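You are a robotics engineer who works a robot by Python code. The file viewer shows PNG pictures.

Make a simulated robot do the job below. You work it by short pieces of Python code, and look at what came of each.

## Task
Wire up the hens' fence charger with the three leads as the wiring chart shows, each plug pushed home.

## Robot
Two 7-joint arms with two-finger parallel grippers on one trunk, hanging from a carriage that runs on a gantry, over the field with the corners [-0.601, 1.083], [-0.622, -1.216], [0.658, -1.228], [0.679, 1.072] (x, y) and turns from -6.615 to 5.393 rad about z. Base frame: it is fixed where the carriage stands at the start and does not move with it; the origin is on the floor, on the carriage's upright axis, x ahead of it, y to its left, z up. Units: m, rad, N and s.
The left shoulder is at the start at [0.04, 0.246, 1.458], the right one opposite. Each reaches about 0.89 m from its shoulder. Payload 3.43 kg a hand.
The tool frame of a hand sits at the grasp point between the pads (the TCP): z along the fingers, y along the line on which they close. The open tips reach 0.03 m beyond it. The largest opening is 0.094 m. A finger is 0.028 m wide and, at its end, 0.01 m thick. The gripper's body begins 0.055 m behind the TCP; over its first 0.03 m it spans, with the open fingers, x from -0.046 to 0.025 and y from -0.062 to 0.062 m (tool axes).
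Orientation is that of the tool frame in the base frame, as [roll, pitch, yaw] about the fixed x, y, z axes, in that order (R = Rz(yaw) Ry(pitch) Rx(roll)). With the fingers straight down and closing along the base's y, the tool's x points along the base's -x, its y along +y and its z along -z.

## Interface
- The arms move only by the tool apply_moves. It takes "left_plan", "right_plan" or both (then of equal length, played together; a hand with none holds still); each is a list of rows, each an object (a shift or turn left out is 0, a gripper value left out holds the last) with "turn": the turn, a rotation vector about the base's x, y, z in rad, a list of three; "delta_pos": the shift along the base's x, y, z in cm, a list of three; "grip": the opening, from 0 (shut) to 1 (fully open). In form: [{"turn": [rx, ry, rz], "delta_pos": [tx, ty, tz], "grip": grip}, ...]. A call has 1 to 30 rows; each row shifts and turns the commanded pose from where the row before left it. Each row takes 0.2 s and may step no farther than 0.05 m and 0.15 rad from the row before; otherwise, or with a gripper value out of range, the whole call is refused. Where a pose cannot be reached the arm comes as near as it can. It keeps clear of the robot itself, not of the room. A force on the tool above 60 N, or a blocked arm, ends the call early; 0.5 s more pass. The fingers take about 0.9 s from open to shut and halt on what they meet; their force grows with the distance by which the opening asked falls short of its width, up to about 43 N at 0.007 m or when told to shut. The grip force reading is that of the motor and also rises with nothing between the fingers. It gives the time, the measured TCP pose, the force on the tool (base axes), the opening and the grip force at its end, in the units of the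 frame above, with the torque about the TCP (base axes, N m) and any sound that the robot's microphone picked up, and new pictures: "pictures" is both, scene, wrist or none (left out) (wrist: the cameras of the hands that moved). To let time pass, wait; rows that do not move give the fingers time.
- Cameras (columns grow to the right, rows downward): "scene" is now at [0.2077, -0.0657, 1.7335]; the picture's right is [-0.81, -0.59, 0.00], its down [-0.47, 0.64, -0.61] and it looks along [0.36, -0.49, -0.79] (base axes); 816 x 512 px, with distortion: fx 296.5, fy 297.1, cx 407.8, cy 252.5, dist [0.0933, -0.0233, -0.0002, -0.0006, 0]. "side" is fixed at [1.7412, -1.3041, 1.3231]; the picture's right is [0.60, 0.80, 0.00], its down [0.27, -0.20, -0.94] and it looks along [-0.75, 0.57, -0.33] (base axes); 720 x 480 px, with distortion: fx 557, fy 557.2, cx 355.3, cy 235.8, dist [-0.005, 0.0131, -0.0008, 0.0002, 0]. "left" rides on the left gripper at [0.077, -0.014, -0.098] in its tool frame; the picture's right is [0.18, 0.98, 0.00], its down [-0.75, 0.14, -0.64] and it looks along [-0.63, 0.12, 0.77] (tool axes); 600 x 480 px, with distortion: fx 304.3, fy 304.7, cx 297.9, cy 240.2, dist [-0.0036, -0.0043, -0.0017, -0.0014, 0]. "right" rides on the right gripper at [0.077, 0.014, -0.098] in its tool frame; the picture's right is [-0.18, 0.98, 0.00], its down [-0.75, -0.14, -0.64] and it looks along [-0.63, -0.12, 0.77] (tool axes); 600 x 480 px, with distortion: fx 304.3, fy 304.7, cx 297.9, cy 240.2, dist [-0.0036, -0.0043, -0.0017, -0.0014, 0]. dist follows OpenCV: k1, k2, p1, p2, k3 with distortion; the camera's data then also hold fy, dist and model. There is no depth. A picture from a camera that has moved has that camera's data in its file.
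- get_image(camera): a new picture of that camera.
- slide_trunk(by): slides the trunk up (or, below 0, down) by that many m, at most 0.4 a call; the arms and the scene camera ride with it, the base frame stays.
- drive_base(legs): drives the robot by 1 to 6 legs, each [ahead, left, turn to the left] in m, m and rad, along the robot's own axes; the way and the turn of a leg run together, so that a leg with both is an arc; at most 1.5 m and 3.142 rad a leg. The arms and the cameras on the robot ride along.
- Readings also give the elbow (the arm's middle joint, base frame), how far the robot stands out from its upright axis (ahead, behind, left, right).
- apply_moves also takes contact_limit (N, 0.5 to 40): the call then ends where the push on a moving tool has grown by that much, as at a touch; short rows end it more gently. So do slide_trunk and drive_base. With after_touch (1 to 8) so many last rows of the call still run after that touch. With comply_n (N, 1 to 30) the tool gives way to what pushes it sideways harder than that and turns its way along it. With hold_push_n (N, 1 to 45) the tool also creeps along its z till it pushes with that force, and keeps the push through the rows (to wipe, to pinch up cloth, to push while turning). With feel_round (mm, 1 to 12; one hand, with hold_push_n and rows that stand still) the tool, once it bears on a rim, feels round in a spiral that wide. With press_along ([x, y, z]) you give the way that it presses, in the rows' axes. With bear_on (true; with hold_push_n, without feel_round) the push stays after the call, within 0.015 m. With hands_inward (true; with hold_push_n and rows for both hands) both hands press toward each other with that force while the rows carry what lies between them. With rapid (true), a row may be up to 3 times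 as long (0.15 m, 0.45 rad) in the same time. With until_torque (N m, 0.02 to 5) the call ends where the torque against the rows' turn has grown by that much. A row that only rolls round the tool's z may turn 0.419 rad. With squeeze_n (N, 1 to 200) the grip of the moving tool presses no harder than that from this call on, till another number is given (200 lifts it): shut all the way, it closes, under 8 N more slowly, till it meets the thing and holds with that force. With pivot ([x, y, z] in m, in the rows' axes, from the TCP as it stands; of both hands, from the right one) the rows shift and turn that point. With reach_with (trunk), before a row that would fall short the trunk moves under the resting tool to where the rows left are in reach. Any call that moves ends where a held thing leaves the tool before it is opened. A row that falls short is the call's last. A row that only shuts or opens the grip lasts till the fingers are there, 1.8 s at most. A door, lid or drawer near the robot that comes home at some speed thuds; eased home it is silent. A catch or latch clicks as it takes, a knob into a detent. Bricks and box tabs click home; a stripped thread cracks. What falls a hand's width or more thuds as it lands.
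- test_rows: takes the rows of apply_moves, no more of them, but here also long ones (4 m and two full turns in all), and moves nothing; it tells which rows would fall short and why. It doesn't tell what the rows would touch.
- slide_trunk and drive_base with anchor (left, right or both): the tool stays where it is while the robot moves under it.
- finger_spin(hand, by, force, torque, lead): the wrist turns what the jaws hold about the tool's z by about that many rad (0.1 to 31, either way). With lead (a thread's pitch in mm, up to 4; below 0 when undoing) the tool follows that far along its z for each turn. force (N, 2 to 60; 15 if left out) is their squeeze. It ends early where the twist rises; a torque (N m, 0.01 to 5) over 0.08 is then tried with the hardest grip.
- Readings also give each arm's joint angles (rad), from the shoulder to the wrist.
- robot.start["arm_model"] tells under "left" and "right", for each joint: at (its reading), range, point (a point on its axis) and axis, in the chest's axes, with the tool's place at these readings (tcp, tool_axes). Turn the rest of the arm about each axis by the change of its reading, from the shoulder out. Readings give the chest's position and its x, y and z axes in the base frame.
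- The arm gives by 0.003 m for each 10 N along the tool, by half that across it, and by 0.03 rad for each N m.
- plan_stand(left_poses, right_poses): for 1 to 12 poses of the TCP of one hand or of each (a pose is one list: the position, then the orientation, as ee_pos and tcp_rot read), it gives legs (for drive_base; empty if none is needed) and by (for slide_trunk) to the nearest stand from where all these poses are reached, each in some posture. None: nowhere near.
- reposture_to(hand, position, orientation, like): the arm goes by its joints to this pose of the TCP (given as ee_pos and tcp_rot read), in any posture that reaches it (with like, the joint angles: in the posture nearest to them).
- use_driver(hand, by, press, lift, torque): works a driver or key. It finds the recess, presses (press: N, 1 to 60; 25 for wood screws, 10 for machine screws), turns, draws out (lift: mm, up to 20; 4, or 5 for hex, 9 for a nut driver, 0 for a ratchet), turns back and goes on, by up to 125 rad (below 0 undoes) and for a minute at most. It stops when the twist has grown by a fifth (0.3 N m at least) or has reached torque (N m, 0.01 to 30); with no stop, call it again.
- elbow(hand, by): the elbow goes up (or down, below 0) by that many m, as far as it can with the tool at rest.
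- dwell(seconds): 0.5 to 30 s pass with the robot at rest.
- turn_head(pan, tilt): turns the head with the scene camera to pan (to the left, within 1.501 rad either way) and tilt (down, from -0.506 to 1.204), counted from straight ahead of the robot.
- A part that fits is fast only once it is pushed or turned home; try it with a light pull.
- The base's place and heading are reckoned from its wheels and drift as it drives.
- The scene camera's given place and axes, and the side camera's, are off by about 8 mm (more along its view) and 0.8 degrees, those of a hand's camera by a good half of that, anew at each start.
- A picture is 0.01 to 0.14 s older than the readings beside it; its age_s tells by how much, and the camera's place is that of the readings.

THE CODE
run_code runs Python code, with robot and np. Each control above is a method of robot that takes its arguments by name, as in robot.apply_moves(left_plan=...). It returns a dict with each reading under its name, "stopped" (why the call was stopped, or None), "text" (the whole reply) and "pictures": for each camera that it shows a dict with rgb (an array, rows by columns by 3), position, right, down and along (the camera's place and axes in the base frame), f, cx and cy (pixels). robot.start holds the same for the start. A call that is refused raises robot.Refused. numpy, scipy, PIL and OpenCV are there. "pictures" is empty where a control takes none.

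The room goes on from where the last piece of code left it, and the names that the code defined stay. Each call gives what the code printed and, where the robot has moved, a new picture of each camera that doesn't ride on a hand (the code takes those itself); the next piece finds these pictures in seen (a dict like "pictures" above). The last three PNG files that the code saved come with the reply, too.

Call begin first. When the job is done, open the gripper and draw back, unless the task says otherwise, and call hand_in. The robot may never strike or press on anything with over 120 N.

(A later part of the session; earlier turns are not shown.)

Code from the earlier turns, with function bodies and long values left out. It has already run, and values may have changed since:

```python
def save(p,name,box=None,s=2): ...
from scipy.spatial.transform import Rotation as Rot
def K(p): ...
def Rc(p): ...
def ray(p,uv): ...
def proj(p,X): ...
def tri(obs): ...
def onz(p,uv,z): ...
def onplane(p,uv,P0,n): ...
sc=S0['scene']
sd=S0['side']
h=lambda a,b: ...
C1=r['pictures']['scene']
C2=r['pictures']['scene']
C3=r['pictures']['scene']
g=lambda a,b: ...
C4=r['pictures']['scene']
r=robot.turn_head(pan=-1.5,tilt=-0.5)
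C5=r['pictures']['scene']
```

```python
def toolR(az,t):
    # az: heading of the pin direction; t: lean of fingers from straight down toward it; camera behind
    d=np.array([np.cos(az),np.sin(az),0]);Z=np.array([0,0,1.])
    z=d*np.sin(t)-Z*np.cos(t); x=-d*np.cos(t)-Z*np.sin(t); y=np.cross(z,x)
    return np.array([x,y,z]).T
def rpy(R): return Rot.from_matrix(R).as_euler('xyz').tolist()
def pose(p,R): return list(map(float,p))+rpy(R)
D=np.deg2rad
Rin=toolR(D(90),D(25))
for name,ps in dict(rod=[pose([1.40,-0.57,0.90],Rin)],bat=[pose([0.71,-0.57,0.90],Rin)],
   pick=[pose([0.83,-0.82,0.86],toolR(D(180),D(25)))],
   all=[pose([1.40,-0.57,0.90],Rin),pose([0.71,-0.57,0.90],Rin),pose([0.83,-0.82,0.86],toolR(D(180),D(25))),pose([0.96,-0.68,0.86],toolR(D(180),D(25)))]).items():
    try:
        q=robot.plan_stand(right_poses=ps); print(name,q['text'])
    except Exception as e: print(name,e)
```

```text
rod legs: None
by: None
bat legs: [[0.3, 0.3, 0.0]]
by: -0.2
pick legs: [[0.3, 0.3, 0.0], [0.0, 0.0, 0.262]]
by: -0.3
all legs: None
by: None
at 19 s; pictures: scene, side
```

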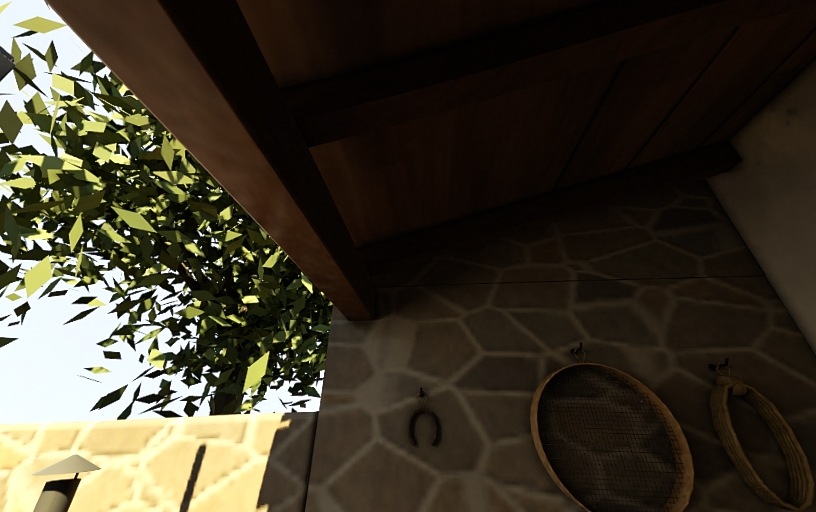

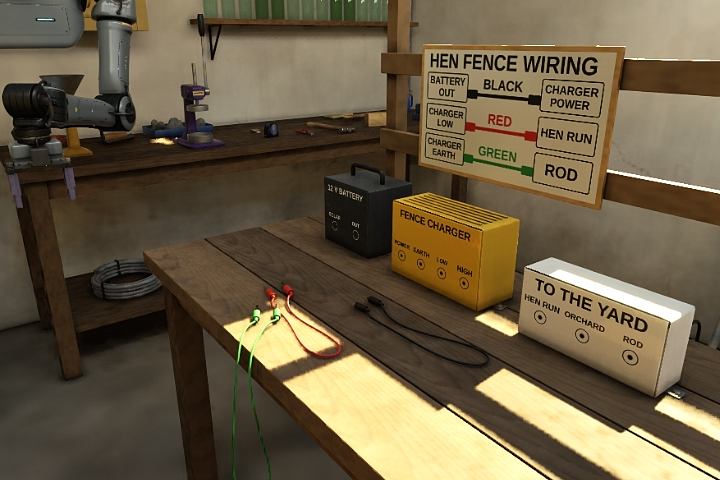

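```python
from scipy.optimize import least_squares
AM=robot.start['arm_model']
def fk(hand,q,full=False):
    m=AM[hand];R=np.eye(3);t=np.zeros(3);pts=[]
    for i in range(7):
        a=np.array(m['axis'][i]);a=a/np.linalg.norm(a);p=np.array(m['point'][i])
        pts.append(R@p+t)
        Ri=Rot.from_rotvec(a*(q[i]-m['at'][i])).as_matrix()
        t=R@(p-Ri@p)+t;R=R@Ri
    T=np.array(m['tool_axes']).T
    P=R@np.array(m['tcp'])+t
    return (P,R@T,np.array(pts)) if full else (P,R@T)
def Rz(a): return Rot.from_rotvec([0,0,a]).as_matrix()
def ik(hand,P,R,stand,q0=None,w=0.02):
    x,y,hd,cz=stand
    Pc=Rz(hd).T@(np.array(P)-[x,y,cz]);Rcc=Rz(hd).T@R
    rg=np.array(AM[hand]['range']);mid=rg.mean(1);hw=(rg[:,1]-rg[:,0])/2
    q0=np.array(AM[hand]['at']) if q0 is None else np.array(q0)
    def f(q):
        p,r=fk(hand,q)
        return np.r_[(p-Pc)*10,Rot.from_matrix(r@Rcc.T).as_rotvec()*2,w*((q-mid)/hw)**3]
    s=least_squares(f,np.clip(q0,rg[:,0]+.02,rg[:,1]-.02),bounds=(rg[:,0]+.01,rg[:,1]-.01),max_nfev=60)
    e=f(s.x);p,r,pts=fk(hand,s.x,True)
    return s.x,np.linalg.norm(e[:3])/10,np.linalg.norm(e[3:6])/2,(Rz(hd)@pts.T).T+[x,y,cz]
print(fk('right',r['right_joint angles']))
tg=dict(rod=([1.40,-0.57,0.90],Rin),hen=([1.25,-0.57,0.90],Rin),pow=([0.89,-0.57,0.90],Rin),bat=([0.71,-0.57,0.90],Rin),red=([0.83,-0.82,0.85],toolR(D(180),D(25))),blk=([0.96,-0.68,0.85],toolR(D(180),D(25))),grn=([0.89,-0.88,0.85],toolR(D(140),D(25))))
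for st in [(0.65,-1.2,D(90),1.35),(0.65,-1.0,D(90),1.35),(0.65,-1.0,D(60),1.35),(0.65,-1.15,D(60),1.35),(0.65,-0.9,D(70),1.35)]:
    print(st)
    for n,(P,R) in tg.items():
        q,ep,er,pts=ik('right',P,R,st); print('  ',n,np.round(q,2),round(ep,3),round(er,3),pts[3])
```

```text
(array([ 0.2567, -0.2963, -0.4862]), array([[-1.    , -0.    ,  0.    ],
       [-0.    ,  1.    , -0.0004],
       [-0.    , -0.0004, -1.    ]]))
(0.65, -1.2, np.float64(1.5707963267948966), 1.35)
   rod [ 0.96  0.63  0.79  0.18 -0.   -0.83 -0.97] 0.045 0.146 [ 1.1149 -0.9343  1.2197]
   hen [ 0.73  0.39  0.65  0.67 -0.27 -1.12 -0.49] 0.0 0.0 [ 1.0417 -0.937   1.1382]
   pow [ 0.47  0.27 -0.24  1.3  -0.76 -1.17  0.95] 0.0 0.0 [ 0.9801 -0.984   1.0712]
   bat [ 0.68  0.12 -0.7   1.14 -0.69 -1.17  1.33] 0.0 0.0 [ 0.9184 -0.9277  1.1025]
   red [-0.07 -0.27  0.11  1.81  0.74 -1.83 -2.43] 0.0 0.0 [ 0.8097 -1.1513  1.0211]
   blk [ 0.5  -0.16  0.85  1.21 -0.67 -1.8  -1.58] 0.0 0.0 [ 0.8646 -0.9791  1.0636]
   grn [-0.16 -0.39  0.28  2.    1.42 -1.66 -2.66] 0.0 0.001 [ 0.775  -1.1818  1.0329]
(0.65, -1.0, np.float64(1.5707963267948966), 1.35)
   rod [ 0.51  0.51  1.2   0.87 -0.51 -1.35 -0.75] 0.0 0.0 [ 1.0875 -0.8139  1.1096]
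   hen [ 0.46  0.01  1.07  1.52  0.44 -1.53 -1.51] 0.0 0.0 [ 0.9254 -0.7966  1.053 ]
   pow [-0.16  0.16  0.04  2.02 -0.8  -1.36  0.85] 0.0 0.0 [ 0.9506 -0.9835  1.015 ]
   bat [ 0.15  0.31 -0.86  1.91  0.27 -1.49  0.63] 0.0 0.0 [ 0.9762 -0.889   1.027 ]
   red [-0.62 -0.33  0.01  2.22  1.1  -1.76 -2.86] 0.0 0.001 [ 0.7881 -1.12    1.0699]
   blk [-0.09 -0.24  0.49  1.89  0.57 -1.97 -2.62] 0.0 0.0 [ 0.8291 -0.9626  1.0165]
   grn [-0.65 -0.39  0.28  2.29  1.46 -1.86 -2.82] 0.016 0.145 [ 0.775  -1.1266  1.0793]
(0.65, -1.0, np.float64(1.0471975511965976), 1.35)
   rod [ 1.07  0.26  0.57  0.18 -0.   -0.94 -1.07] 0.019 0.069 [ 1.1212 -0.8846  1.2174]
   hen [ 0.66  0.22  0.13  0.89 -0.89 -1.07  0.14] 0.0 0.0 [ 1.0628 -0.9313  1.1076]
   pow [ 0.34  0.11 -0.6   1.59 -0.88 -1.26  1.  ] 0.0 0.0 [ 0.9688 -0.9791  1.0394]
   bat [ 0.45 -0.05 -1.06  1.5  -0.62 -1.34  1.2 ] 0.0 0.0 [ 0.9237 -0.9281  1.0527]
   red [-0.4  -0.16 -0.34  2.    0.64 -1.83 -2.44] 0.0 0.0 [ 0.7772 -1.144   1.0315]
   blk [ 0.13 -0.28  0.04  1.53  0.31 -1.88 -2.38] 0.0 0.0 [ 0.8395 -0.9781  1.0312]
   grn [-0.53 -0.39 -0.05  2.16  1.14 -1.66 -2.7 ] 0.0 0.001 [ 0.704  -1.1378  1.065 ]
(0.65, -1.15, np.float64(1.0471975511965976), 1.35)
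   rod [ 1.1   0.13  0.44  0.18 -0.   -0.71 -0.89] 0.094 0.259 [ 1.0878 -0.998   1.2233]
   hen [ 1.08 -0.    0.32  0.18 -0.   -0.81 -0.72] 0.031 0.097 [ 1.0476 -0.9715  1.2179]
   pow [ 0.8  -0.11 -0.78  0.85 -0.67 -0.96  0.9 ] 0.0 0.0 [ 0.9591 -0.9871  1.1337]
   bat [ 0.82 -0.39 -1.04  0.69 -0.53 -0.97  1.09] 0.001 0.006 [ 0.8661 -0.96    1.1554]
   red [-0.01 -0.34 -0.27  1.58  0.47 -1.79 -2.26] 0.0 0.0 [ 0.7928 -1.1557  1.0326]
   blk [ 0.8  -0.16  0.15  0.45 -0.97 -1.37 -1.12] 0.0 0.0 [ 0.9725 -0.9865  1.1396]
   grn [-0.23 -0.39 -0.13  1.87  0.8  -1.6  -2.17] 0.0 0.0 [ 0.7476 -1.2075  1.0395]
(0.65, -0.9, np.float64(1.2217304763960306), 1.35)
   rod [ 0.61  0.35  0.89  0.87 -0.67 -1.33 -0.61] 0.0 0.0 [ 1.093  -0.8127  1.1079]
   hen [ 0.42 -0.15  0.76  1.55  0.5  -1.55 -1.58] 0.0 0.0 [ 0.9228 -0.7865  1.0511]
   pow [-0.21  0.16 -0.3   2.08 -0.47 -1.37  0.48] 0.0 0.0 [ 0.9249 -1.      1.0153]
   bat [ 0.25  0.27 -1.16  1.94 -0.16 -1.5   1.01] 0.0 0.0 [ 0.9866 -0.8796  1.0293]
   red [-0.75 -0.21 -0.19  2.24  0.94 -1.73 -2.85] 0.0 0.0 [ 0.753  -1.11    1.0876]
   blk [-0.2  -0.21  0.16  1.92  0.54 -1.97 -2.63] 0.0 0.0 [ 0.8215 -0.9578  1.018 ]
   grn [-0.73 -0.39  0.17  2.3   1.39 -1.81 -2.99] 0.011 0.1 [ 0.7139 -1.0808  1.0952]
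at 19 s; pictures: none, as the robot has not moved
```

```python
r=robot.turn_head(pan=-0.7,tilt=0.8)
r=robot.apply_moves(left_plan=[{'delta_pos':[0,0,2.5]}]*2,right_plan=[{'delta_pos':[0,0,4]}]*2)
t0=r['clock']
r=robot.drive_base(legs=[[0.2,-0.1,0],[0,0,np.pi/2]]); print(r['text'])
```

```text
clock: 26.8
left_ee_pos: [0.2572, -0.8015, 1.0386]
left_tcp_rot: [-3.142, 0.0, -1.584]
left_force: [0.6, 0.0, -0.3]
left_ft_torque: [0.01, 0.0, 0.0]
left_gripper_width: 0.094
left_grasp_force: 0.0
left_joint angles: [0.187, -0.134, -0.716, 1.688, 0.07, -1.916, 0.66]
left_elbow: [0.0225, -1.0603, 1.1335]
right_ee_pos: [0.5024, -0.9374, 0.9808]
right_tcp_rot: [-3.141, 0.002, -1.585]
right_force: [-0.2, -0.2, -0.4]
right_ft_torque: [-0.05, 0.05, 0.01]
right_gripper_width: 0.0941
right_grasp_force: 0.1
right_joint angles: [-0.482, 0.223, -0.129, 2.215, 0.799, -1.761, -0.571]
right_elbow: [0.5196, -1.2812, 1.1509]
trunk travel left (down, up): [-0.611, 0.17]
robot x, y, heading: [0.2004, -1.1912, 1.561]
stands out: [0.443, 0.155, 0.311, 0.38]
chest position: [0.2016, -1.1897, 1.4571]
chest axes: [[0.014, 0.9999, 0.0], [-0.9999, 0.014, -0.0001], [-0.0001, 0.0, 1.0]]
head pan, tilt: [-0.698, 0.801]
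at 27 s; pictures: scene, side
```

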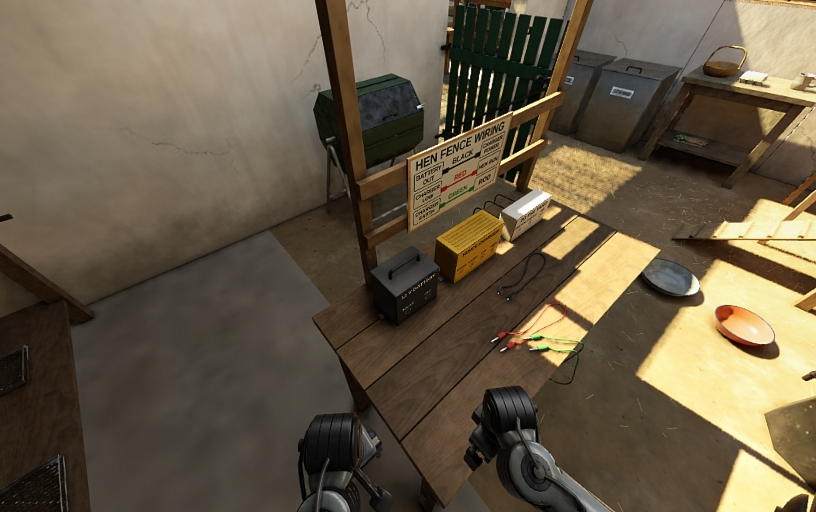

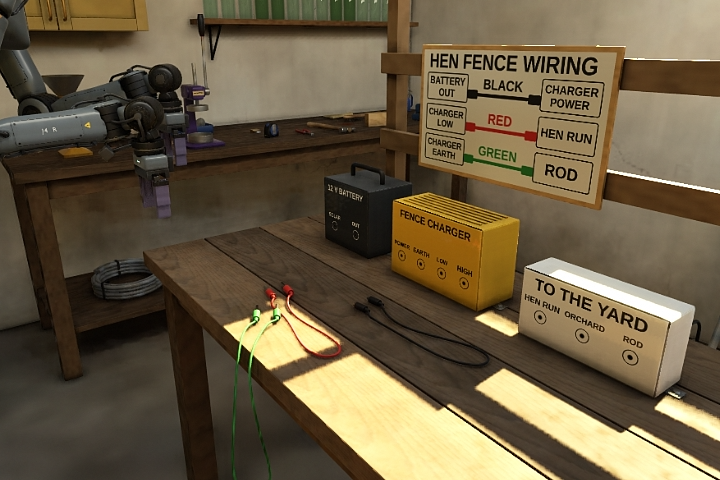

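```python
for i in range(3):
    t0=r['clock']
    r=robot.drive_base(legs=[[0,-0.07,0]],contact_limit=10); print(r['stopped'],r['clock']-t0,r['robot x, y, heading'])
    if r['stopped']: break
print(r['text'])
```

```text
None 2.099999999999998 [0.2689, -1.1921, 1.559]
stopped in leg 1: the robot was blocked (the scanner: something stands in the base's way); the commanded pose is now the measured one 3.6000000000000014 [0.3176, -1.1905, 1.563]
clock: 32.5
left_ee_pos: [0.3714, -0.8026, 1.039]
left_tcp_rot: [-3.142, 0.0, -1.582]
left_force: [-0.4, 0.2, 0.0]
left_ft_torque: [0.0, -0.03, -0.01]
left_gripper_width: 0.094
left_grasp_force: 0.1
left_joint angles: [0.187, -0.133, -0.716, 1.688, 0.07, -1.916, 0.66]
left_elbow: [0.1379, -1.0656, 1.1375]
right_ee_pos: [0.6171, -0.9394, 0.9814]
right_tcp_rot: [-3.141, 0.002, -1.584]
right_force: [0.0, -0.4, -0.5]
right_ft_torque: [-0.02, -0.02, 0.0]
right_gripper_width: 0.0941
right_grasp_force: 0.1
right_joint angles: [-0.483, 0.223, -0.129, 2.217, 0.801, -1.761, -0.571]
right_elbow: [0.6352, -1.2798, 1.1493]
trunk travel left (down, up): [-0.611, 0.17]
robot x, y, heading: [0.3176, -1.1905, 1.563]
stands out: [0.443, 0.155, 0.311, 0.38]
chest position: [0.3175, -1.1911, 1.4576]
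chest axes: [[0.0127, 0.9999, 0.0], [-0.9999, 0.0127, 0.0], [0.0, 0.0, 1.0]]
head pan, tilt: [-0.698, 0.801]
stops so far: 1
stopped in leg 1: the robot was blocked (the scanner: something stands in the base's way); the commanded pose is now the measured one
at 33 s; pictures: scene, side
```

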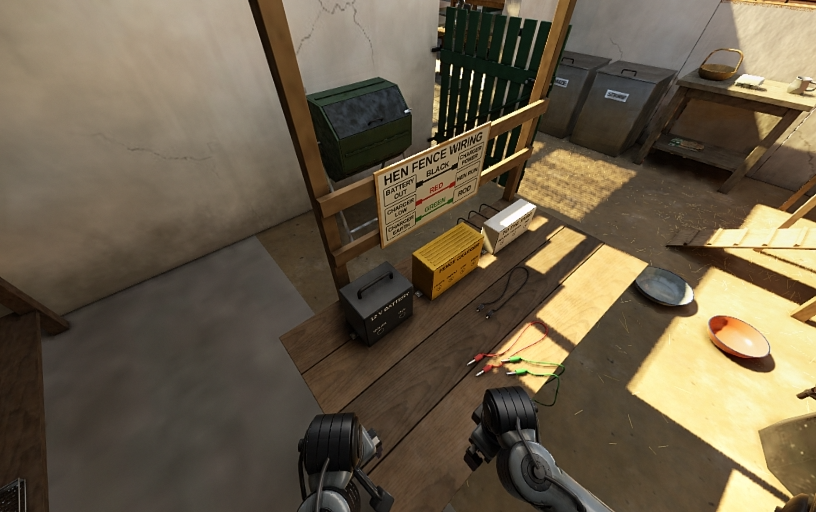

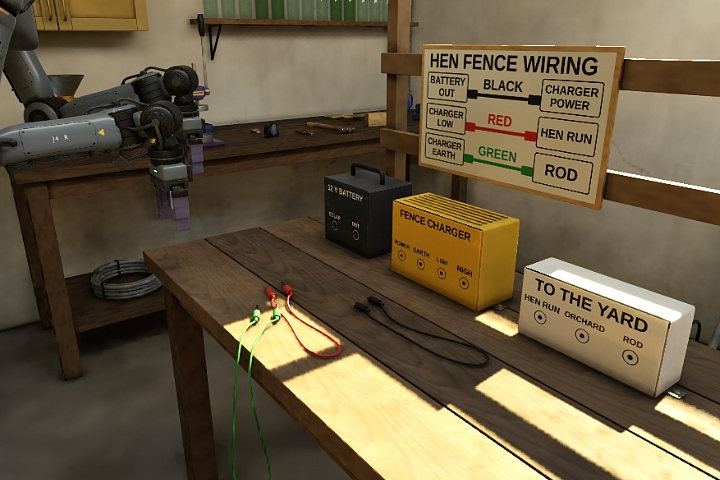

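```python
for name,ps in dict(hen=[pose([1.25,-0.57,0.90],Rin)],low=[pose([1.0,-0.57,0.90],Rin)],far=[pose([1.45,-1.2,1.0],toolR(0,D(30)))],far2=[pose([1.25,-1.2,1.0],toolR(0,D(30)))]).items():
    try:
        q=robot.plan_stand(right_poses=ps); print(name,q['text'])
    except Exception as e: print(name,e)
def stand(r):
    c=r['chest position'];a=np.array(r['chest axes']);return (c[0],c[1],np.arctan2(a[0][1],a[0][0]),c[2])
print(stand(r))
for P in ([0.0,-0.65,1.55],[-0.1,-0.7,1.6],[0.05,-0.7,1.6]):
    x=np.array([0,1.,0]);z=np.array([0,0,1.]);R=np.array([x,np.cross(z,x),z]).T
    q,ep,er,pts=ik('left',P,R,stand(r));print(P,q,ep,er,pts[3])
```

```text
hen legs: [[-0.0024, -0.3376, 0.0], [0.0, 0.0, 0.262]]
by: -0.4
low legs: [[-0.0024, -0.3376, 0.0]]
by: -0.2
far legs: [[-0.0024, -0.3376, 0.0]]
by: 0.0
far2 legs: [[-0.0024, -0.3376, 0.0]]
by: 0.0
(0.3175, -1.1911, np.float64(1.5580957396009945), 1.4576)
[0.0, -0.65, 1.55] [ 0.5294  0.3255 -0.2106  1.6498  0.6447  0.8959  0.4939] 6.760598909137636e-07 9.134342579238324e-06 [-0.0278 -0.9571  1.1942]
[-0.1, -0.7, 1.6] [0.4615 0.4638 0.024  1.7852 0.565  0.7556 0.6393] 4.213341359829481e-07 2.4188504816147334e-06 [-0.0782 -0.9832  1.2006]
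[0.05, -0.7, 1.6] [ 0.523   0.3791 -0.3236  1.9013  0.6469  0.6953  0.3246] 1.0256056764313672e-06 5.7125030613625495e-06 [-0.0419 -0.9617  1.1966]
at 33 s; pictures: scene, side
```

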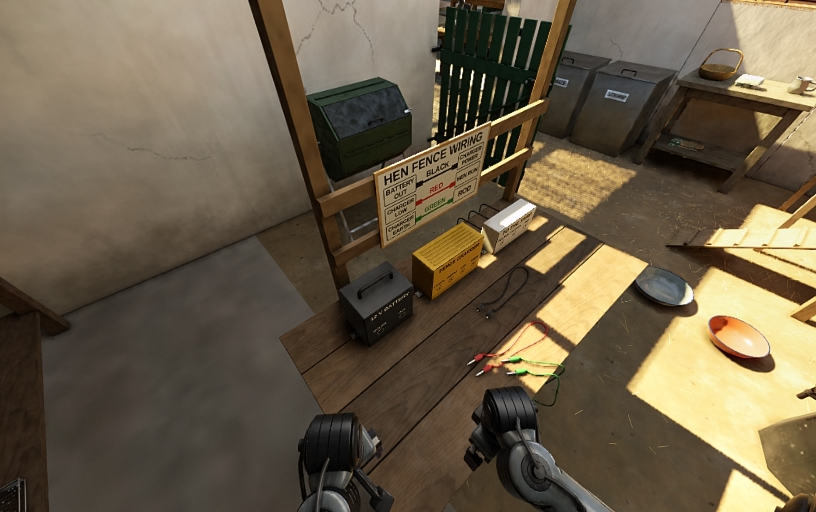

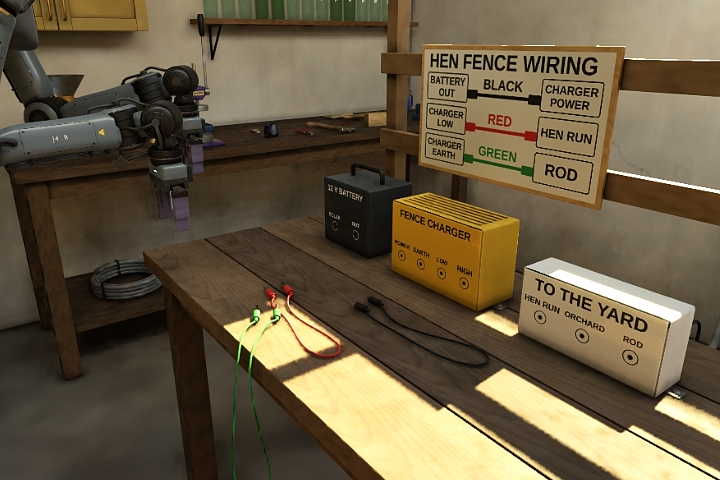

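```python
x=np.array([0,1.,0]);z=np.array([0,0,1.]);R=np.array([x,np.cross(z,x),z]).T
R=Rz(0.45)@R
q,ep,er,pts=ik('left',[0.0,-0.65,1.55],R,stand(r))
try:
    r=robot.reposture_to(hand='left',position=[0.0,-0.65,1.55],orientation=rpy(R),like=q.tolist()); print(r['text'])
    U1=robot.get_image(camera='left')['pictures']['left']; save(U1,'a.png',s=2)
except robot.Refused as e: print(e)
```

```text
clock: 36.7
left_ee_pos: [0.0001, -0.6497, 1.5496]
left_tcp_rot: [-0.001, -0.002, 2.022]
left_force: [-0.4, -0.2, -0.5]
left_ft_torque: [0.03, 0.01, 0.02]
left_gripper_width: 0.094
left_grasp_force: 0.1
left_joint angles: [0.529, 0.319, -0.202, 1.648, 0.634, 0.902, 0.038]
left_elbow: [-0.0262, -0.9583, 1.1947]
right_ee_pos: [0.6173, -0.9393, 0.9815]
right_tcp_rot: [-3.141, 0.002, -1.584]
right_force: [0.3, -0.8, 0.6]
right_ft_torque: [-0.01, 0.03, -0.01]
right_gripper_width: 0.0941
right_grasp_force: 0.1
right_joint angles: [-0.483, 0.225, -0.129, 2.217, 0.799, -1.761, -0.571]
right_elbow: [0.6352, -1.2798, 1.1493]
trunk travel left (down, up): [-0.611, 0.17]
robot x, y, heading: [0.3176, -1.1905, 1.563]
stands out: [0.639, 0.155, 0.415, 0.38]
chest position: [0.3176, -1.191, 1.4572]
chest axes: [[0.0127, 0.9999, 0.0], [-0.9999, 0.0127, -0.0001], [-0.0002, 0.0, 1.0]]
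head pan, tilt: [-0.698, 0.801]
stops so far: 1
at 37 s; pictures: scene, side, a.png
```

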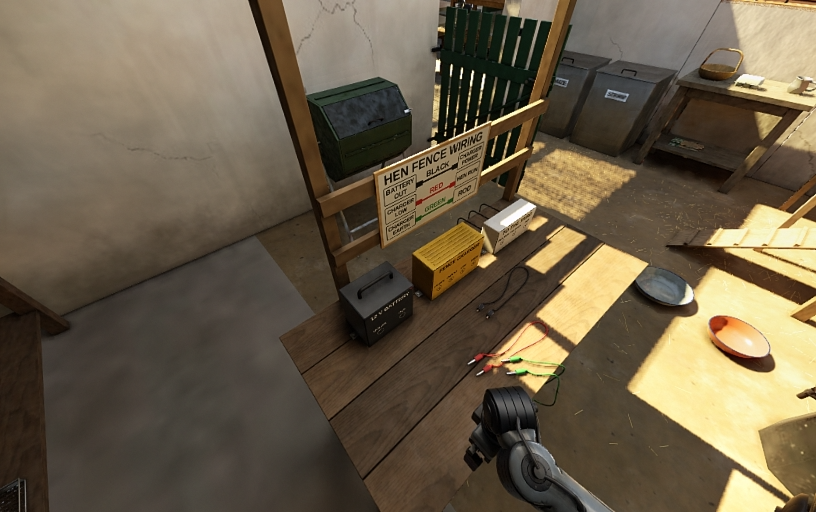

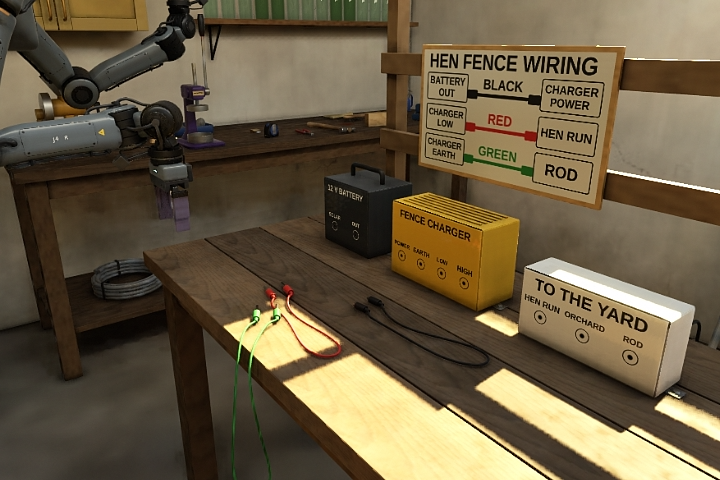

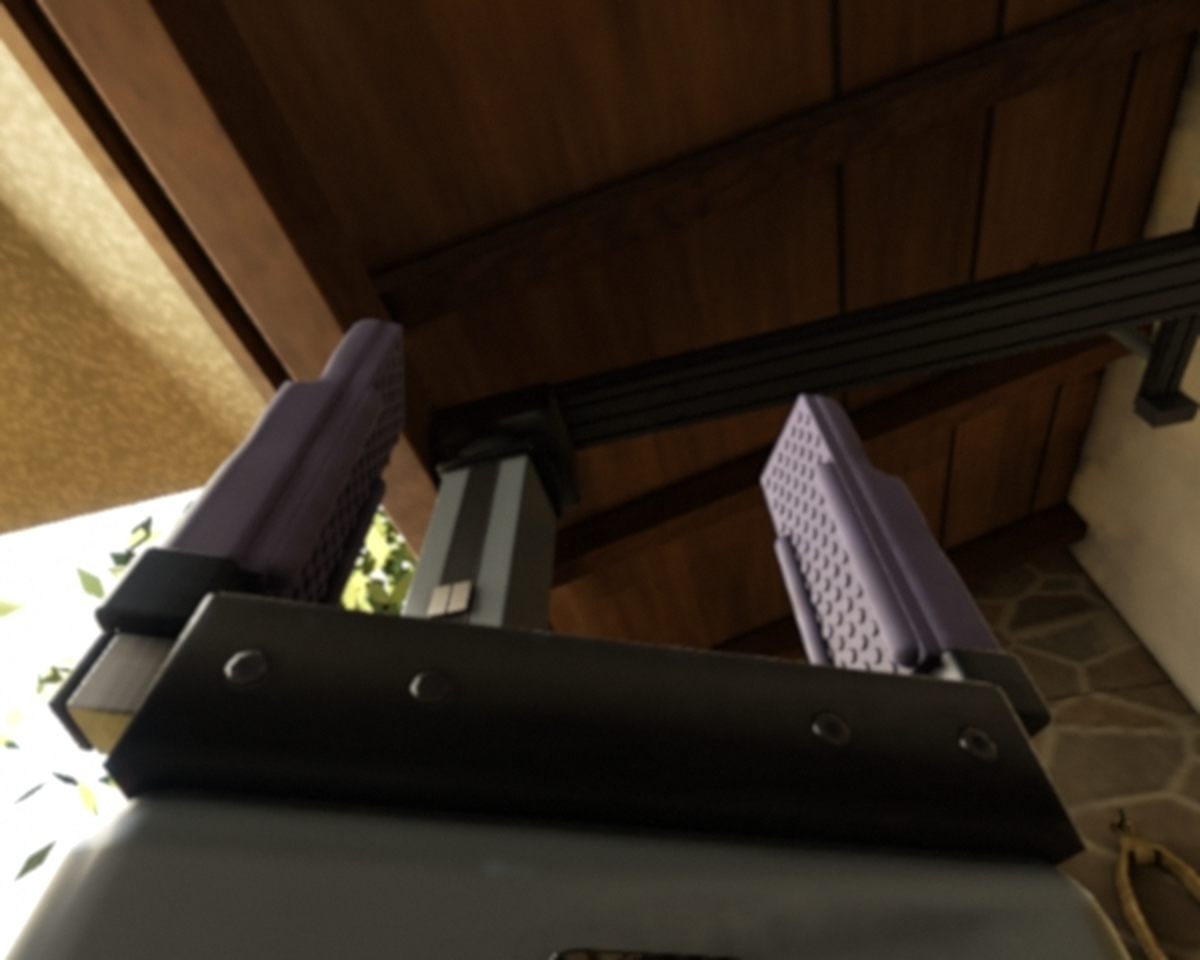

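```python
fp=lambda uv:onplane(sd,h(*uv),[0,-0.53,0],np.array([0,1.,0]))
SK={n:fp(uv) for n,uv in dict(solar=(670,451),out=(712,470),power=(803,511),earth=(842,528),low=(882,547),high=(928,566),hen=(1079,634),orch=(1164,671),rod=(1260,715),ytop=(1338,643),ctop=(965,461)).items()}
for n in SK: print(n,SK[n])
def insR(t,e):
    # pin along +y; e: 90 deg = fingers from above, 0 = fingers level along +x
    return Rot.from_rotvec([0,-(np.pi/2-e),0]).as_matrix()@toolR(D(90),t)
print(insR(D(25),D(20)))
for q4 in [0.035,0.1,0.2,0.3,0.4,0.5,0.6,0.8]:
    best=0
    for q5 in np.linspace(-1.4,1.4,15):
        p,R,pts=fk('right',[0,1.4,0,q4,q5,0,0],True); best=max(best,np.linalg.norm(pts[5]-pts[1]))
    print(q4,best)
for y in (-0.95,-0.85,-0.75,-0.7):
  for cz in (1.1,1.2):
    for t,e in ((25,15),(25,25),(20,20),(25,35)):
        R=insR(D(t),D(e));P=np.array([1.40,-0.55,0.885])-0.02*R[:,2]
        best=None
        for q0 in ([0.5,1.2,0,0.5,0,0,0],[0.5,1.2,1.2,0.5,0,0,-1.5],[0.5,1.2,-1.2,0.5,0,0,1.5]):
            q,ep,er,pts=ik('right',P,R,(0.317,y,D(89.5),cz),q0)
            if best is None or ep+er<best[1]+best[2]-1e-4: best=(q,ep,er,pts)
        q,ep,er,pts=best
        print(y,cz,t,e,np.round(q,2),round(ep,3),round(er,3),pts[3])
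```

```text
solar [ 0.6293 -0.53    0.8743]
out [ 0.7184 -0.53    0.8735]
power [ 0.8854 -0.53    0.8721]
earth [ 0.9479 -0.53    0.8722]
low [ 1.0074 -0.53    0.8706]
high [ 1.0703 -0.53    0.8719]
hen [ 1.245  -0.53    0.8702]
orch [ 1.3259 -0.53    0.8705]
rod [ 1.4061 -0.53    0.8691]
ytop [ 1.449  -0.53    0.9485]
ctop [ 1.1056 -0.53    0.9905]
[[ 0.3971 -0.342   0.8517]
 [-0.9063  0.      0.4226]
 [-0.1445 -0.9397 -0.31  ]]
0.035 0.7009851106885254
0.1 0.702249708242261
0.2 0.7027482277579021
0.3 0.701492025441376
0.4 0.69848425075492
0.5 0.6937324448625444
0.6 0.6872485224346203
0.8 0.6691536715933554
-0.95 1.1 25 15 [ 0.95  1.19 -1.12  0.18 -0.   -0.04  0.22] 0.024 0.005 [ 0.869  -0.7839  1.0224]
-0.95 1.1 25 25 [ 0.97  1.06  0.89  0.18 -0.   -0.28 -1.74] 0.027 0.024 [ 0.8721 -0.7844  1.0352]
-0.95 1.1 20 20 [ 0.9   1.09  0.19  0.18 -0.01 -0.2  -1.02] 0.025 0.014 [ 0.8679 -0.7772  1.0299]
-0.95 1.1 25 35 [ 1.02  1.09  0.78  0.18 -0.   -0.44 -1.61] 0.034 0.056 [ 0.8749 -0.7857  1.0469]
-0.95 1.2 25 15 [ 0.65  1.01  0.37  0.18  0.    0.01 -1.03] 0.052 0.025 [ 0.8576 -0.788   1.0821]
-0.95 1.2 25 25 [ 0.88  1.15 -1.62  0.18 -0.01 -0.    0.84] 0.052 0.021 [ 0.8618 -0.7879  1.0934]
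-0.95 1.2 20 20 [ 0.87  1.13 -1.53  0.18 -0.02 -0.12  0.73] 0.052 0.01 [ 0.8574 -0.7817  1.0889]
-0.95 1.2 25 35 [ 0.82  1.01  1.06  0.18 -0.   -0.31 -1.72] 0.056 0.06 [ 0.8656 -0.7889  1.1035]
-0.85 1.1 25 15 [ 0.18  1.4  -0.51  0.47  0.06 -0.05  0.34] 0.0 0.0 [ 0.8947 -0.7752  1.0316]
-0.85 1.1 25 25 [ 0.72  1.43 -1.14  0.36 -0.12  0.09  0.53] 0.0 0.0 [ 0.8953 -0.7548  1.0513]
-0.85 1.1 20 20 [ 0.28  1.41 -0.49  0.49 -0.11 -0.14  0.29] 0.0 0.0 [ 0.8959 -0.7694  1.0413]
-0.85 1.1 25 35 [ 1.24  1.35 -2.27  0.18 -0.01  0.37  1.21] 0.006 0.013 [ 0.8892 -0.7283  1.0488]
-0.85 1.2 25 15 [ 0.4   1.11  0.16  0.18 -0.    0.11 -0.57] 0.022 0.021 [ 0.8695 -0.7296  1.0763]
-0.85 1.2 25 25 [ 0.52  1.22 -0.91  0.18 -0.    0.1   0.45] 0.022 0.02 [ 0.8745 -0.7295  1.0895]
-0.85 1.2 20 20 [ 0.47  1.15 -0.24  0.18 -0.   -0.01 -0.2 ] 0.019 0.007 [ 0.8703 -0.7221  1.0836]
-0.85 1.2 25 35 [ 0.73  1.27 -1.63  0.18 -0.    0.22  1.04] 0.027 0.039 [ 0.8788 -0.7297  1.1021]
-0.75 1.1 25 15 [-0.24  1.05  1.16  0.68 -0.31 -0.14 -0.87] 0.0 0.0 [ 0.8707 -0.7367  0.9559]
-0.75 1.1 25 25 [-0.13  1.12  1.25  0.58 -0.47 -0.31 -0.93] 0.0 0.0 [ 0.8814 -0.7207  0.9792]
-0.75 1.1 20 20 [-0.04  1.01  1.24  0.73 -0.3  -0.38 -1.09] 0.0 0.0 [ 0.8659 -0.7104  0.944 ]
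-0.75 1.1 25 35 [-0.43  1.44  0.52  0.32 -0.5   0.17  0.05] 0.0 0.0 [ 0.9017 -0.702   1.0638]
-0.75 1.2 25 15 [ 0.06  1.15  0.27  0.18 -0.    0.25 -0.37] 0.005 0.008 [ 0.8769 -0.6772  1.0723]
-0.75 1.2 25 25 [ 0.07  1.25 -0.33  0.18 -0.    0.25  0.29] 0.005 0.007 [ 0.8827 -0.6773  1.0874]
-0.75 1.2 20 20 [-0.    1.2   0.06  0.27 -0.    0.09 -0.07] 0.0 0.0 [ 0.8801 -0.6838  1.0786]
-0.75 1.2 25 35 [ 0.18  1.33 -0.88  0.18 -0.    0.34  0.79] 0.01 0.02 [ 0.8872 -0.6763  1.1014]
-0.7 1.1 25 15 [-0.21  0.99  1.44  0.69 -0.44 -0.19 -1.12] 0.0 0.0 [ 0.8639 -0.694   0.9435]
-0.7 1.1 25 25 [-0.17  1.08  1.52  0.6  -0.54 -0.38 -1.12] 0.0 0.0 [ 0.8769 -0.6855  0.9697]
-0.7 1.1 20 20 [-0.13  0.98  1.43  0.76 -0.38 -0.39 -1.14] 0.0 0.0 [ 0.8618 -0.6817  0.9376]
-0.7 1.1 25 35 [ 0.2   1.16  1.7   0.49 -0.39 -0.75 -1.61] 0.0 0.0 [ 0.8863 -0.6473  0.9935]
-0.7 1.2 25 15 [-0.13  1.15  0.4   0.19 -0.    0.32 -0.31] 0.002 0.004 [ 0.8783 -0.6528  1.0713]
-0.7 1.2 25 25 [-0.18  1.25 -0.05  0.19 -0.    0.32  0.24] 0.002 0.003 [ 0.8844 -0.6534  1.0873]
-0.7 1.2 20 20 [-0.29  1.11  0.72  0.41 -0.13  0.07 -0.45] 0.0 0.0 [ 0.8761 -0.6807  1.067 ]
-0.7 1.2 25 35 [-0.13  1.33 -0.49  0.18 -0.    0.4   0.7 ] 0.007 0.016 [ 0.8889 -0.6505  1.1012]
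at 37 s; pictures: none, as the robot has not moved
```

```python
print('trunk bottom',onplane(sd,h(700,88),[0.12,0,0],np.array([1.,0,0])),onplane(sd,h(640,88),[0,-0.15,0],np.array([0,1.,0])))
def cur(hand='right'):
    return np.array(r[hand+'_ee_pos']),Rot.from_euler('xyz',r[hand+'_tcp_rot']).as_matrix()
def rows_to(P,R,hand='right',step=0.03,rstep=0.12,grip=None,frm=None):
    p0,R0=cur(hand) if frm is None else frm
    dp=np.array(P)-p0; rv=Rot.from_matrix(R@R0.T).as_rotvec()
    n=max(1,int(np.ceil(max(np.linalg.norm(dp)/step,np.linalg.norm(rv)/rstep))))
    rows=[{'delta_pos':(dp/n*100).tolist(),'turn':(rv/n).tolist()} for i in range(n)]
    if grip is not None:
        for w in rows: w['grip']=grip
    return rows
def brief(hand='right'):
    ex=[l for l in r['text'].split('\n') if not l.startswith(('left_','right_','clock','trunk','robot x','stands','chest','head','stops so'))]
    print('t',r['clock'],'P',r[hand+'_ee_pos'],'rot',r[hand+'_tcp_rot'],'F',r[hand+'_force'],'w',r[hand+'_gripper_width'],'gf',r[hand+'_grasp_force'],'q',r[hand+'_joint angles'],'elb',r[hand+'_elbow'],'cz',r['chest position'][2],ex)
def act(rows,hand='right',**kw):
    global r
    for i in range(0,len(rows),30):
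        r=robot.apply_moves(**{hand+'_plan':rows[i:i+30]},**kw)
        if r['stopped']: break
    return r
def goto(P,R=None,hand='right',step=0.03,rstep=0.12,grip=None,fix=True,quiet=False,**kw):
    if R is None: R=cur(hand)[1]
    act(rows_to(P,R,hand,step,rstep,grip),hand,**kw)
    p,Rm=cur(hand);e=np.linalg.norm(p-P);er=np.linalg.norm(Rot.from_matrix(R@Rm.T).as_rotvec())
    if fix and not r['stopped'] and (0.0008<e<0.01 or 0.008<er<0.05) and e<0.01 and er<0.05:
        act(rows_to(P,R,hand),hand,**kw)
        p,Rm=cur(hand);e=np.linalg.norm(p-P);er=np.linalg.norm(Rot.from_matrix(R@Rm.T).as_rotvec())
    if not quiet or r['stopped'] or e>0.003: brief(hand);print('   err',round(e,4),round(er,3))
    return (not r['stopped']) and e<0.005 and er<0.05
PICS={}
def snap(name,cam='right',s=2,show=True):
    q=robot.get_image(camera=cam);p=q['pictures'][cam]
    if cam in('left','right'): p['tcp']=cur(cam)
    PICS[name]=p
    if show: save(p,name+'.png',s=s)
    return p
r=robot.drive_base(legs=[[0.0,0.012,0],[0.15,0,0]]); print(r['stopped'],r['robot x, y, heading'])
print(robot.test_rows(right_plan=rows_to([0.85,-0.84,0.98],toolR(D(90),D(-15))))['text'])
```

```text
trunk bottom [ 0.12   -0.1032  1.3085] [ 0.0052 -0.15    1.3081]
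None [0.3081, -1.0429, 1.557]
right hand would fall short: row 1, 2, 3, 4, 5, 6, 7, 8, 9 (row 1: the arm would meet the robot's body; short by 0.009 m and 0.017 rad; another posture of the arm reaches the last pose; with reach_with the robot looks for a place from which the rows are in reach)
at 39 s; pictures: scene, side
```

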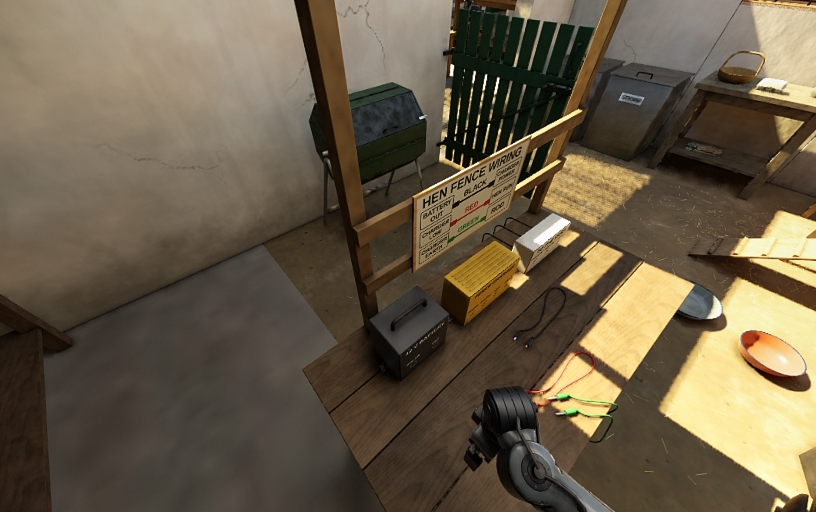

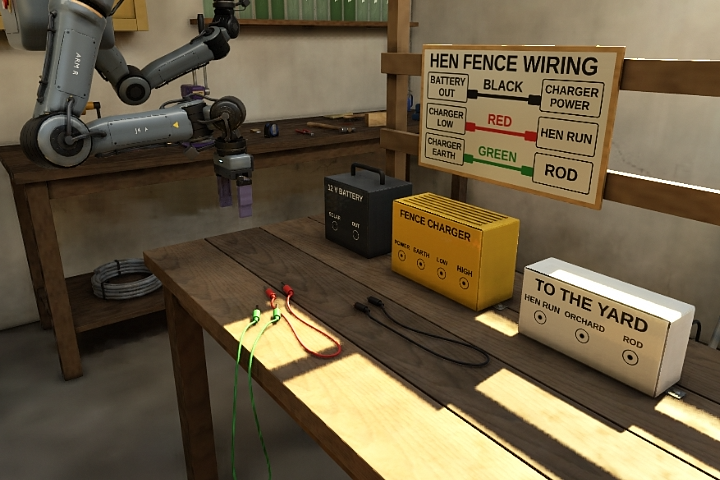

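```python
for P,R in (([0.87,-0.80,0.97],toolR(D(90),D(-15))),([0.87,-0.80,0.97],toolR(D(90),D(0))),([0.87,-0.80,0.97],toolR(D(180),D(0)))):
  for q0 in (r['right_joint angles'],[0,0.8,0.8,1.4,0,-1.2,-1],[0,0.8,-0.8,1.4,0,-1.2,0]):
    q,ep,er,pts=ik('right',P,R,stand(r),q0);print(np.round(q,2),round(ep,3),round(er,3),pts[3])
P,R=[0.87,-0.80,0.97],toolR(D(90),D(-10))
q,ep,er,pts=ik('right',P,R,stand(r),r['right_joint angles'])
try:
    r=robot.reposture_to(hand='right',position=P,orientation=rpy(R),like=q.tolist()); brief()
    snap('s1')
except robot.Refused as e: print(e)
```

```text
[-0.12  0.18  0.68  1.71  0.14 -1.93 -0.85] 0.0 0.0 [ 0.6363 -1.026   1.127 ]
[-0.12  0.18  0.68  1.71  0.14 -1.93 -0.85] 0.0 0.0 [ 0.6363 -1.026   1.127 ]
[-0.12  0.18  0.68  1.71  0.14 -1.93 -0.85] 0.0 0.0 [ 0.6363 -1.026   1.127 ]
[-0.1   0.05  0.8   1.8   0.49 -1.79 -1.28] 0.0 0.0 [ 0.5935 -1.0196  1.1192]
[-0.1   0.05  0.8   1.8   0.49 -1.79 -1.28] 0.0 0.0 [ 0.5935 -1.0196  1.1192]
[-0.76  1.29  0.24  1.73 -1.07 -0.28  1.51] 0.0 0.0 [ 0.883  -1.0504  1.3733]
[ 0.12 -0.08  1.21  1.79 -0.64 -1.8  -2.17] 0.0 0.0 [ 0.5595 -0.9574  1.1207]
[ 0.12 -0.08  1.21  1.79 -0.64 -1.8  -2.17] 0.0 0.0 [ 0.5595 -0.9574  1.1207]
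[ 0.13  1.6  -0.95  1.78 -0.76 -0.12  0.12] 0.0 0.0 [ 0.8957 -0.9932  1.4453]
t 40.9 P [0.8687, -0.7994, 0.9708] rot [3.14, -0.173, -1.573] F [0.4, -0.4, -0.7] w 0.0941 gf 0.1 q [-0.12, 0.131, 0.737, 1.745, 0.199, -1.876, -0.946] elb [0.6197, -1.0244, 1.1247] cz 1.4567 []
at 41 s; pictures: scene, side, s1.png
```

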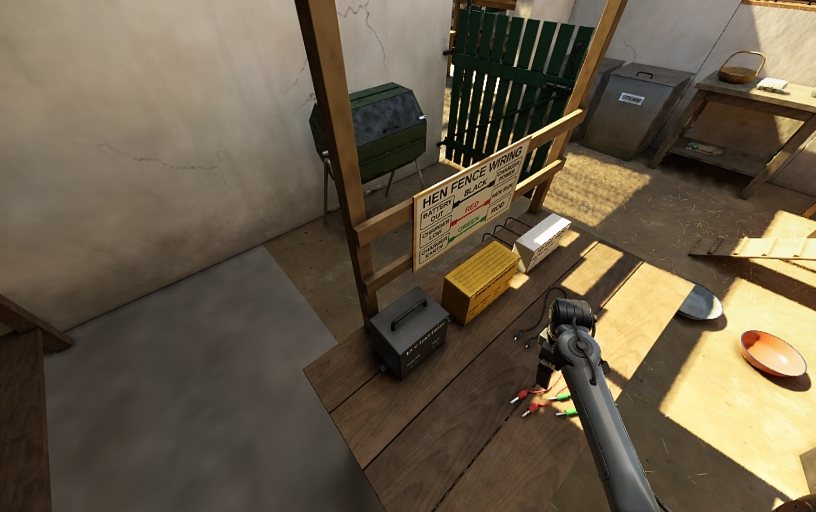

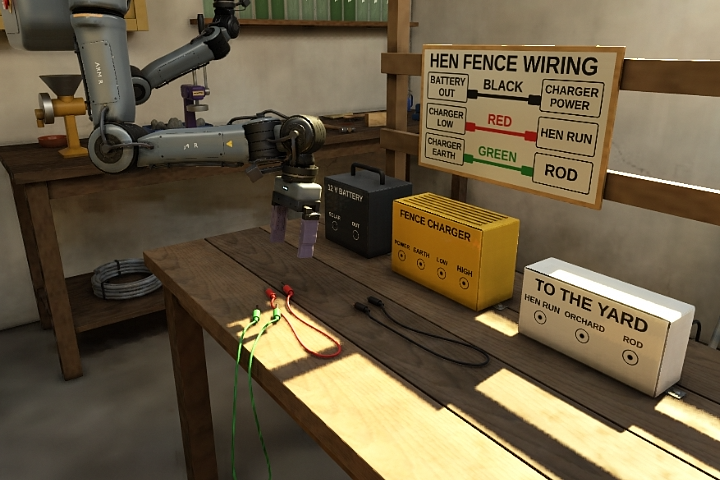

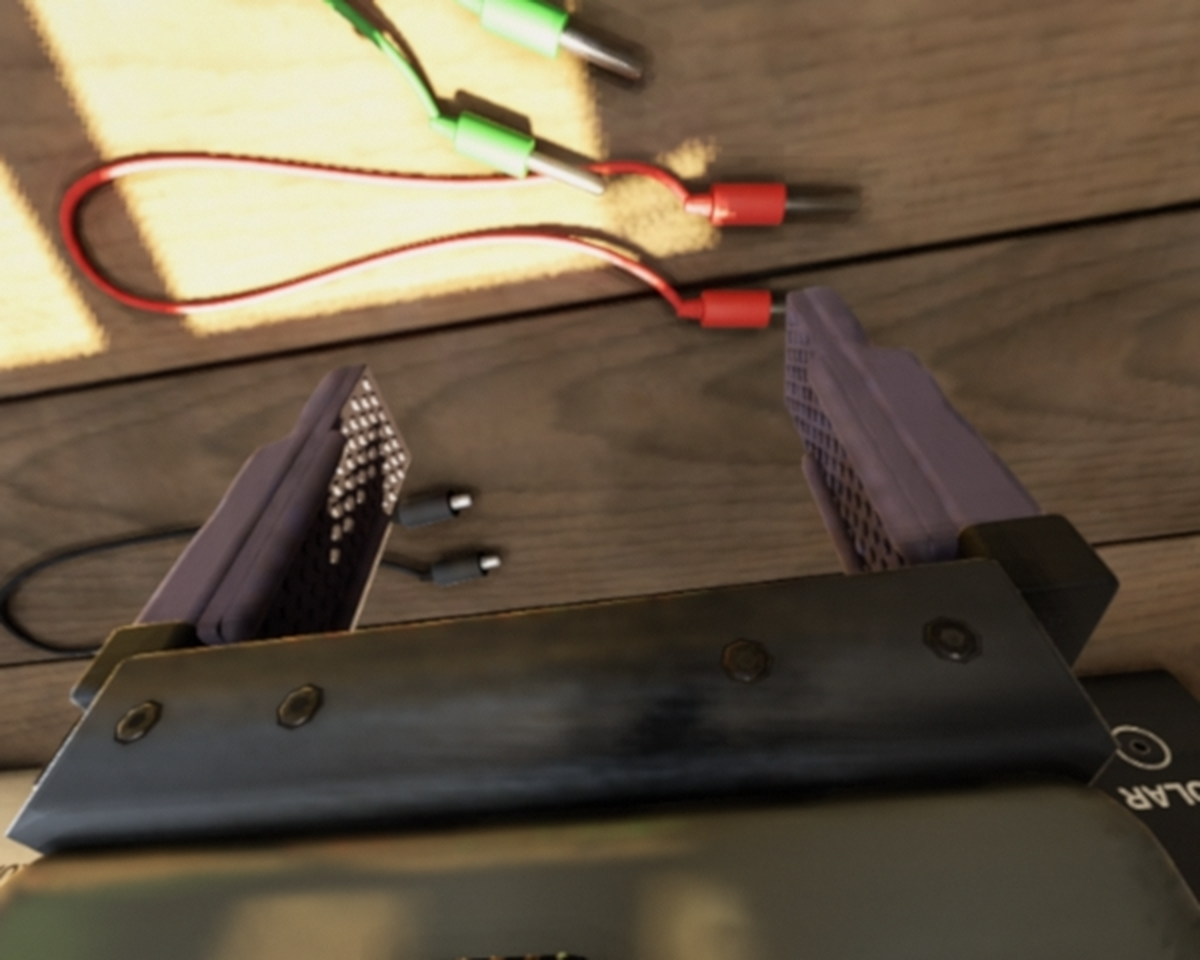

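```python
views=[([0.90,-0.80,0.93],toolR(D(90),D(0))),([0.92,-0.70,0.93],toolR(D(90),D(0))),([0.90,-0.72,0.93],toolR(D(135),D(0))),([0.88,-0.70,0.93],toolR(D(180),D(0))),([0.82,-0.80,0.93],toolR(D(180),D(0)))]
for i,(P,R) in enumerate(views):
    tr=robot.test_rows(right_plan=rows_to(P,R))['text'];print(tr)
    if 'fall short' in tr and 'would fall short' in tr: break
    goto(P,R); snap('s%d'%(i+2))
```

```text
every row is in reach
t 42.3 P [0.9006, -0.7998, 0.9303] rot [3.14, 0.005, -1.564] F [0.2, 0.5, -1.1] w 0.0941 gf 0.0 q [0.007, 0.028, 0.979, 1.632, 0.161, -1.658, -1.161] elb [0.5913, -0.9852, 1.1187] cz 1.4567 ["right joints allow a turn about the tool's z of: [5.061, -2.967]"]
   err 0.0007 0.009
every row is in reach
t 44.1 P [0.92, -0.6999, 0.9308] rot [3.138, 0.005, -1.575] F [-0.4, 0.0, 0.1] w 0.0941 gf 0.1 q [0.171, 0.188, 0.81, 1.356, 0.183, -1.611, -1.023] elb [0.642, -0.93, 1.138] cz 1.4567 ["right joints allow a turn about the tool's z of: [6.283, -4.189]"]
   err 0.0008 0.007
every row is in reach
t 46.5 P [0.9006, -0.721, 0.9312] rot [-3.14, 0.001, -0.785] F [-0.1, 0.4, 0.7] w 0.0941 gf 0.1 q [0.115, 0.124, 0.908, 1.466, -0.209, -1.634, -1.506] elb [0.6225, -0.9495, 1.1291] cz 1.4567 ["right joints allow a turn about the tool's z of: [5.934, -2.618]"]
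   err 0.0017 0.002
every row is in reach
t 48.9 P [0.8821, -0.6999, 0.9279] rot [3.14, 0.007, -0.006] F [0.9, 0.5, 0.4] w 0.0941 gf 0.0 q [0.15, 0.134, 0.922, 1.422, -0.572, -1.637, -1.937] elb [0.6231, -0.9407, 1.1313] cz 1.4567 ["right joints allow a turn about the tool's z of: [6.283, -1.92]"]
   err 0.003 0.009
every row is in reach
t 51.0 P [0.8195, -0.8001, 0.9292] rot [3.137, 0.003, 0.005] F [-0.1, 0.2, -0.5] w 0.0941 gf 0.2 q [-0.016, -0.155, 1.077, 1.799, -0.604, -1.681, -2.07] elb [0.5267, -0.9963, 1.1176] cz 1.4572 ["right joints allow a turn about the tool's z of: [6.283, -1.396]"]
   err 0.0009 0.007
at 51 s; pictures: scene, side, s4.png, s5.png, s6.png
```

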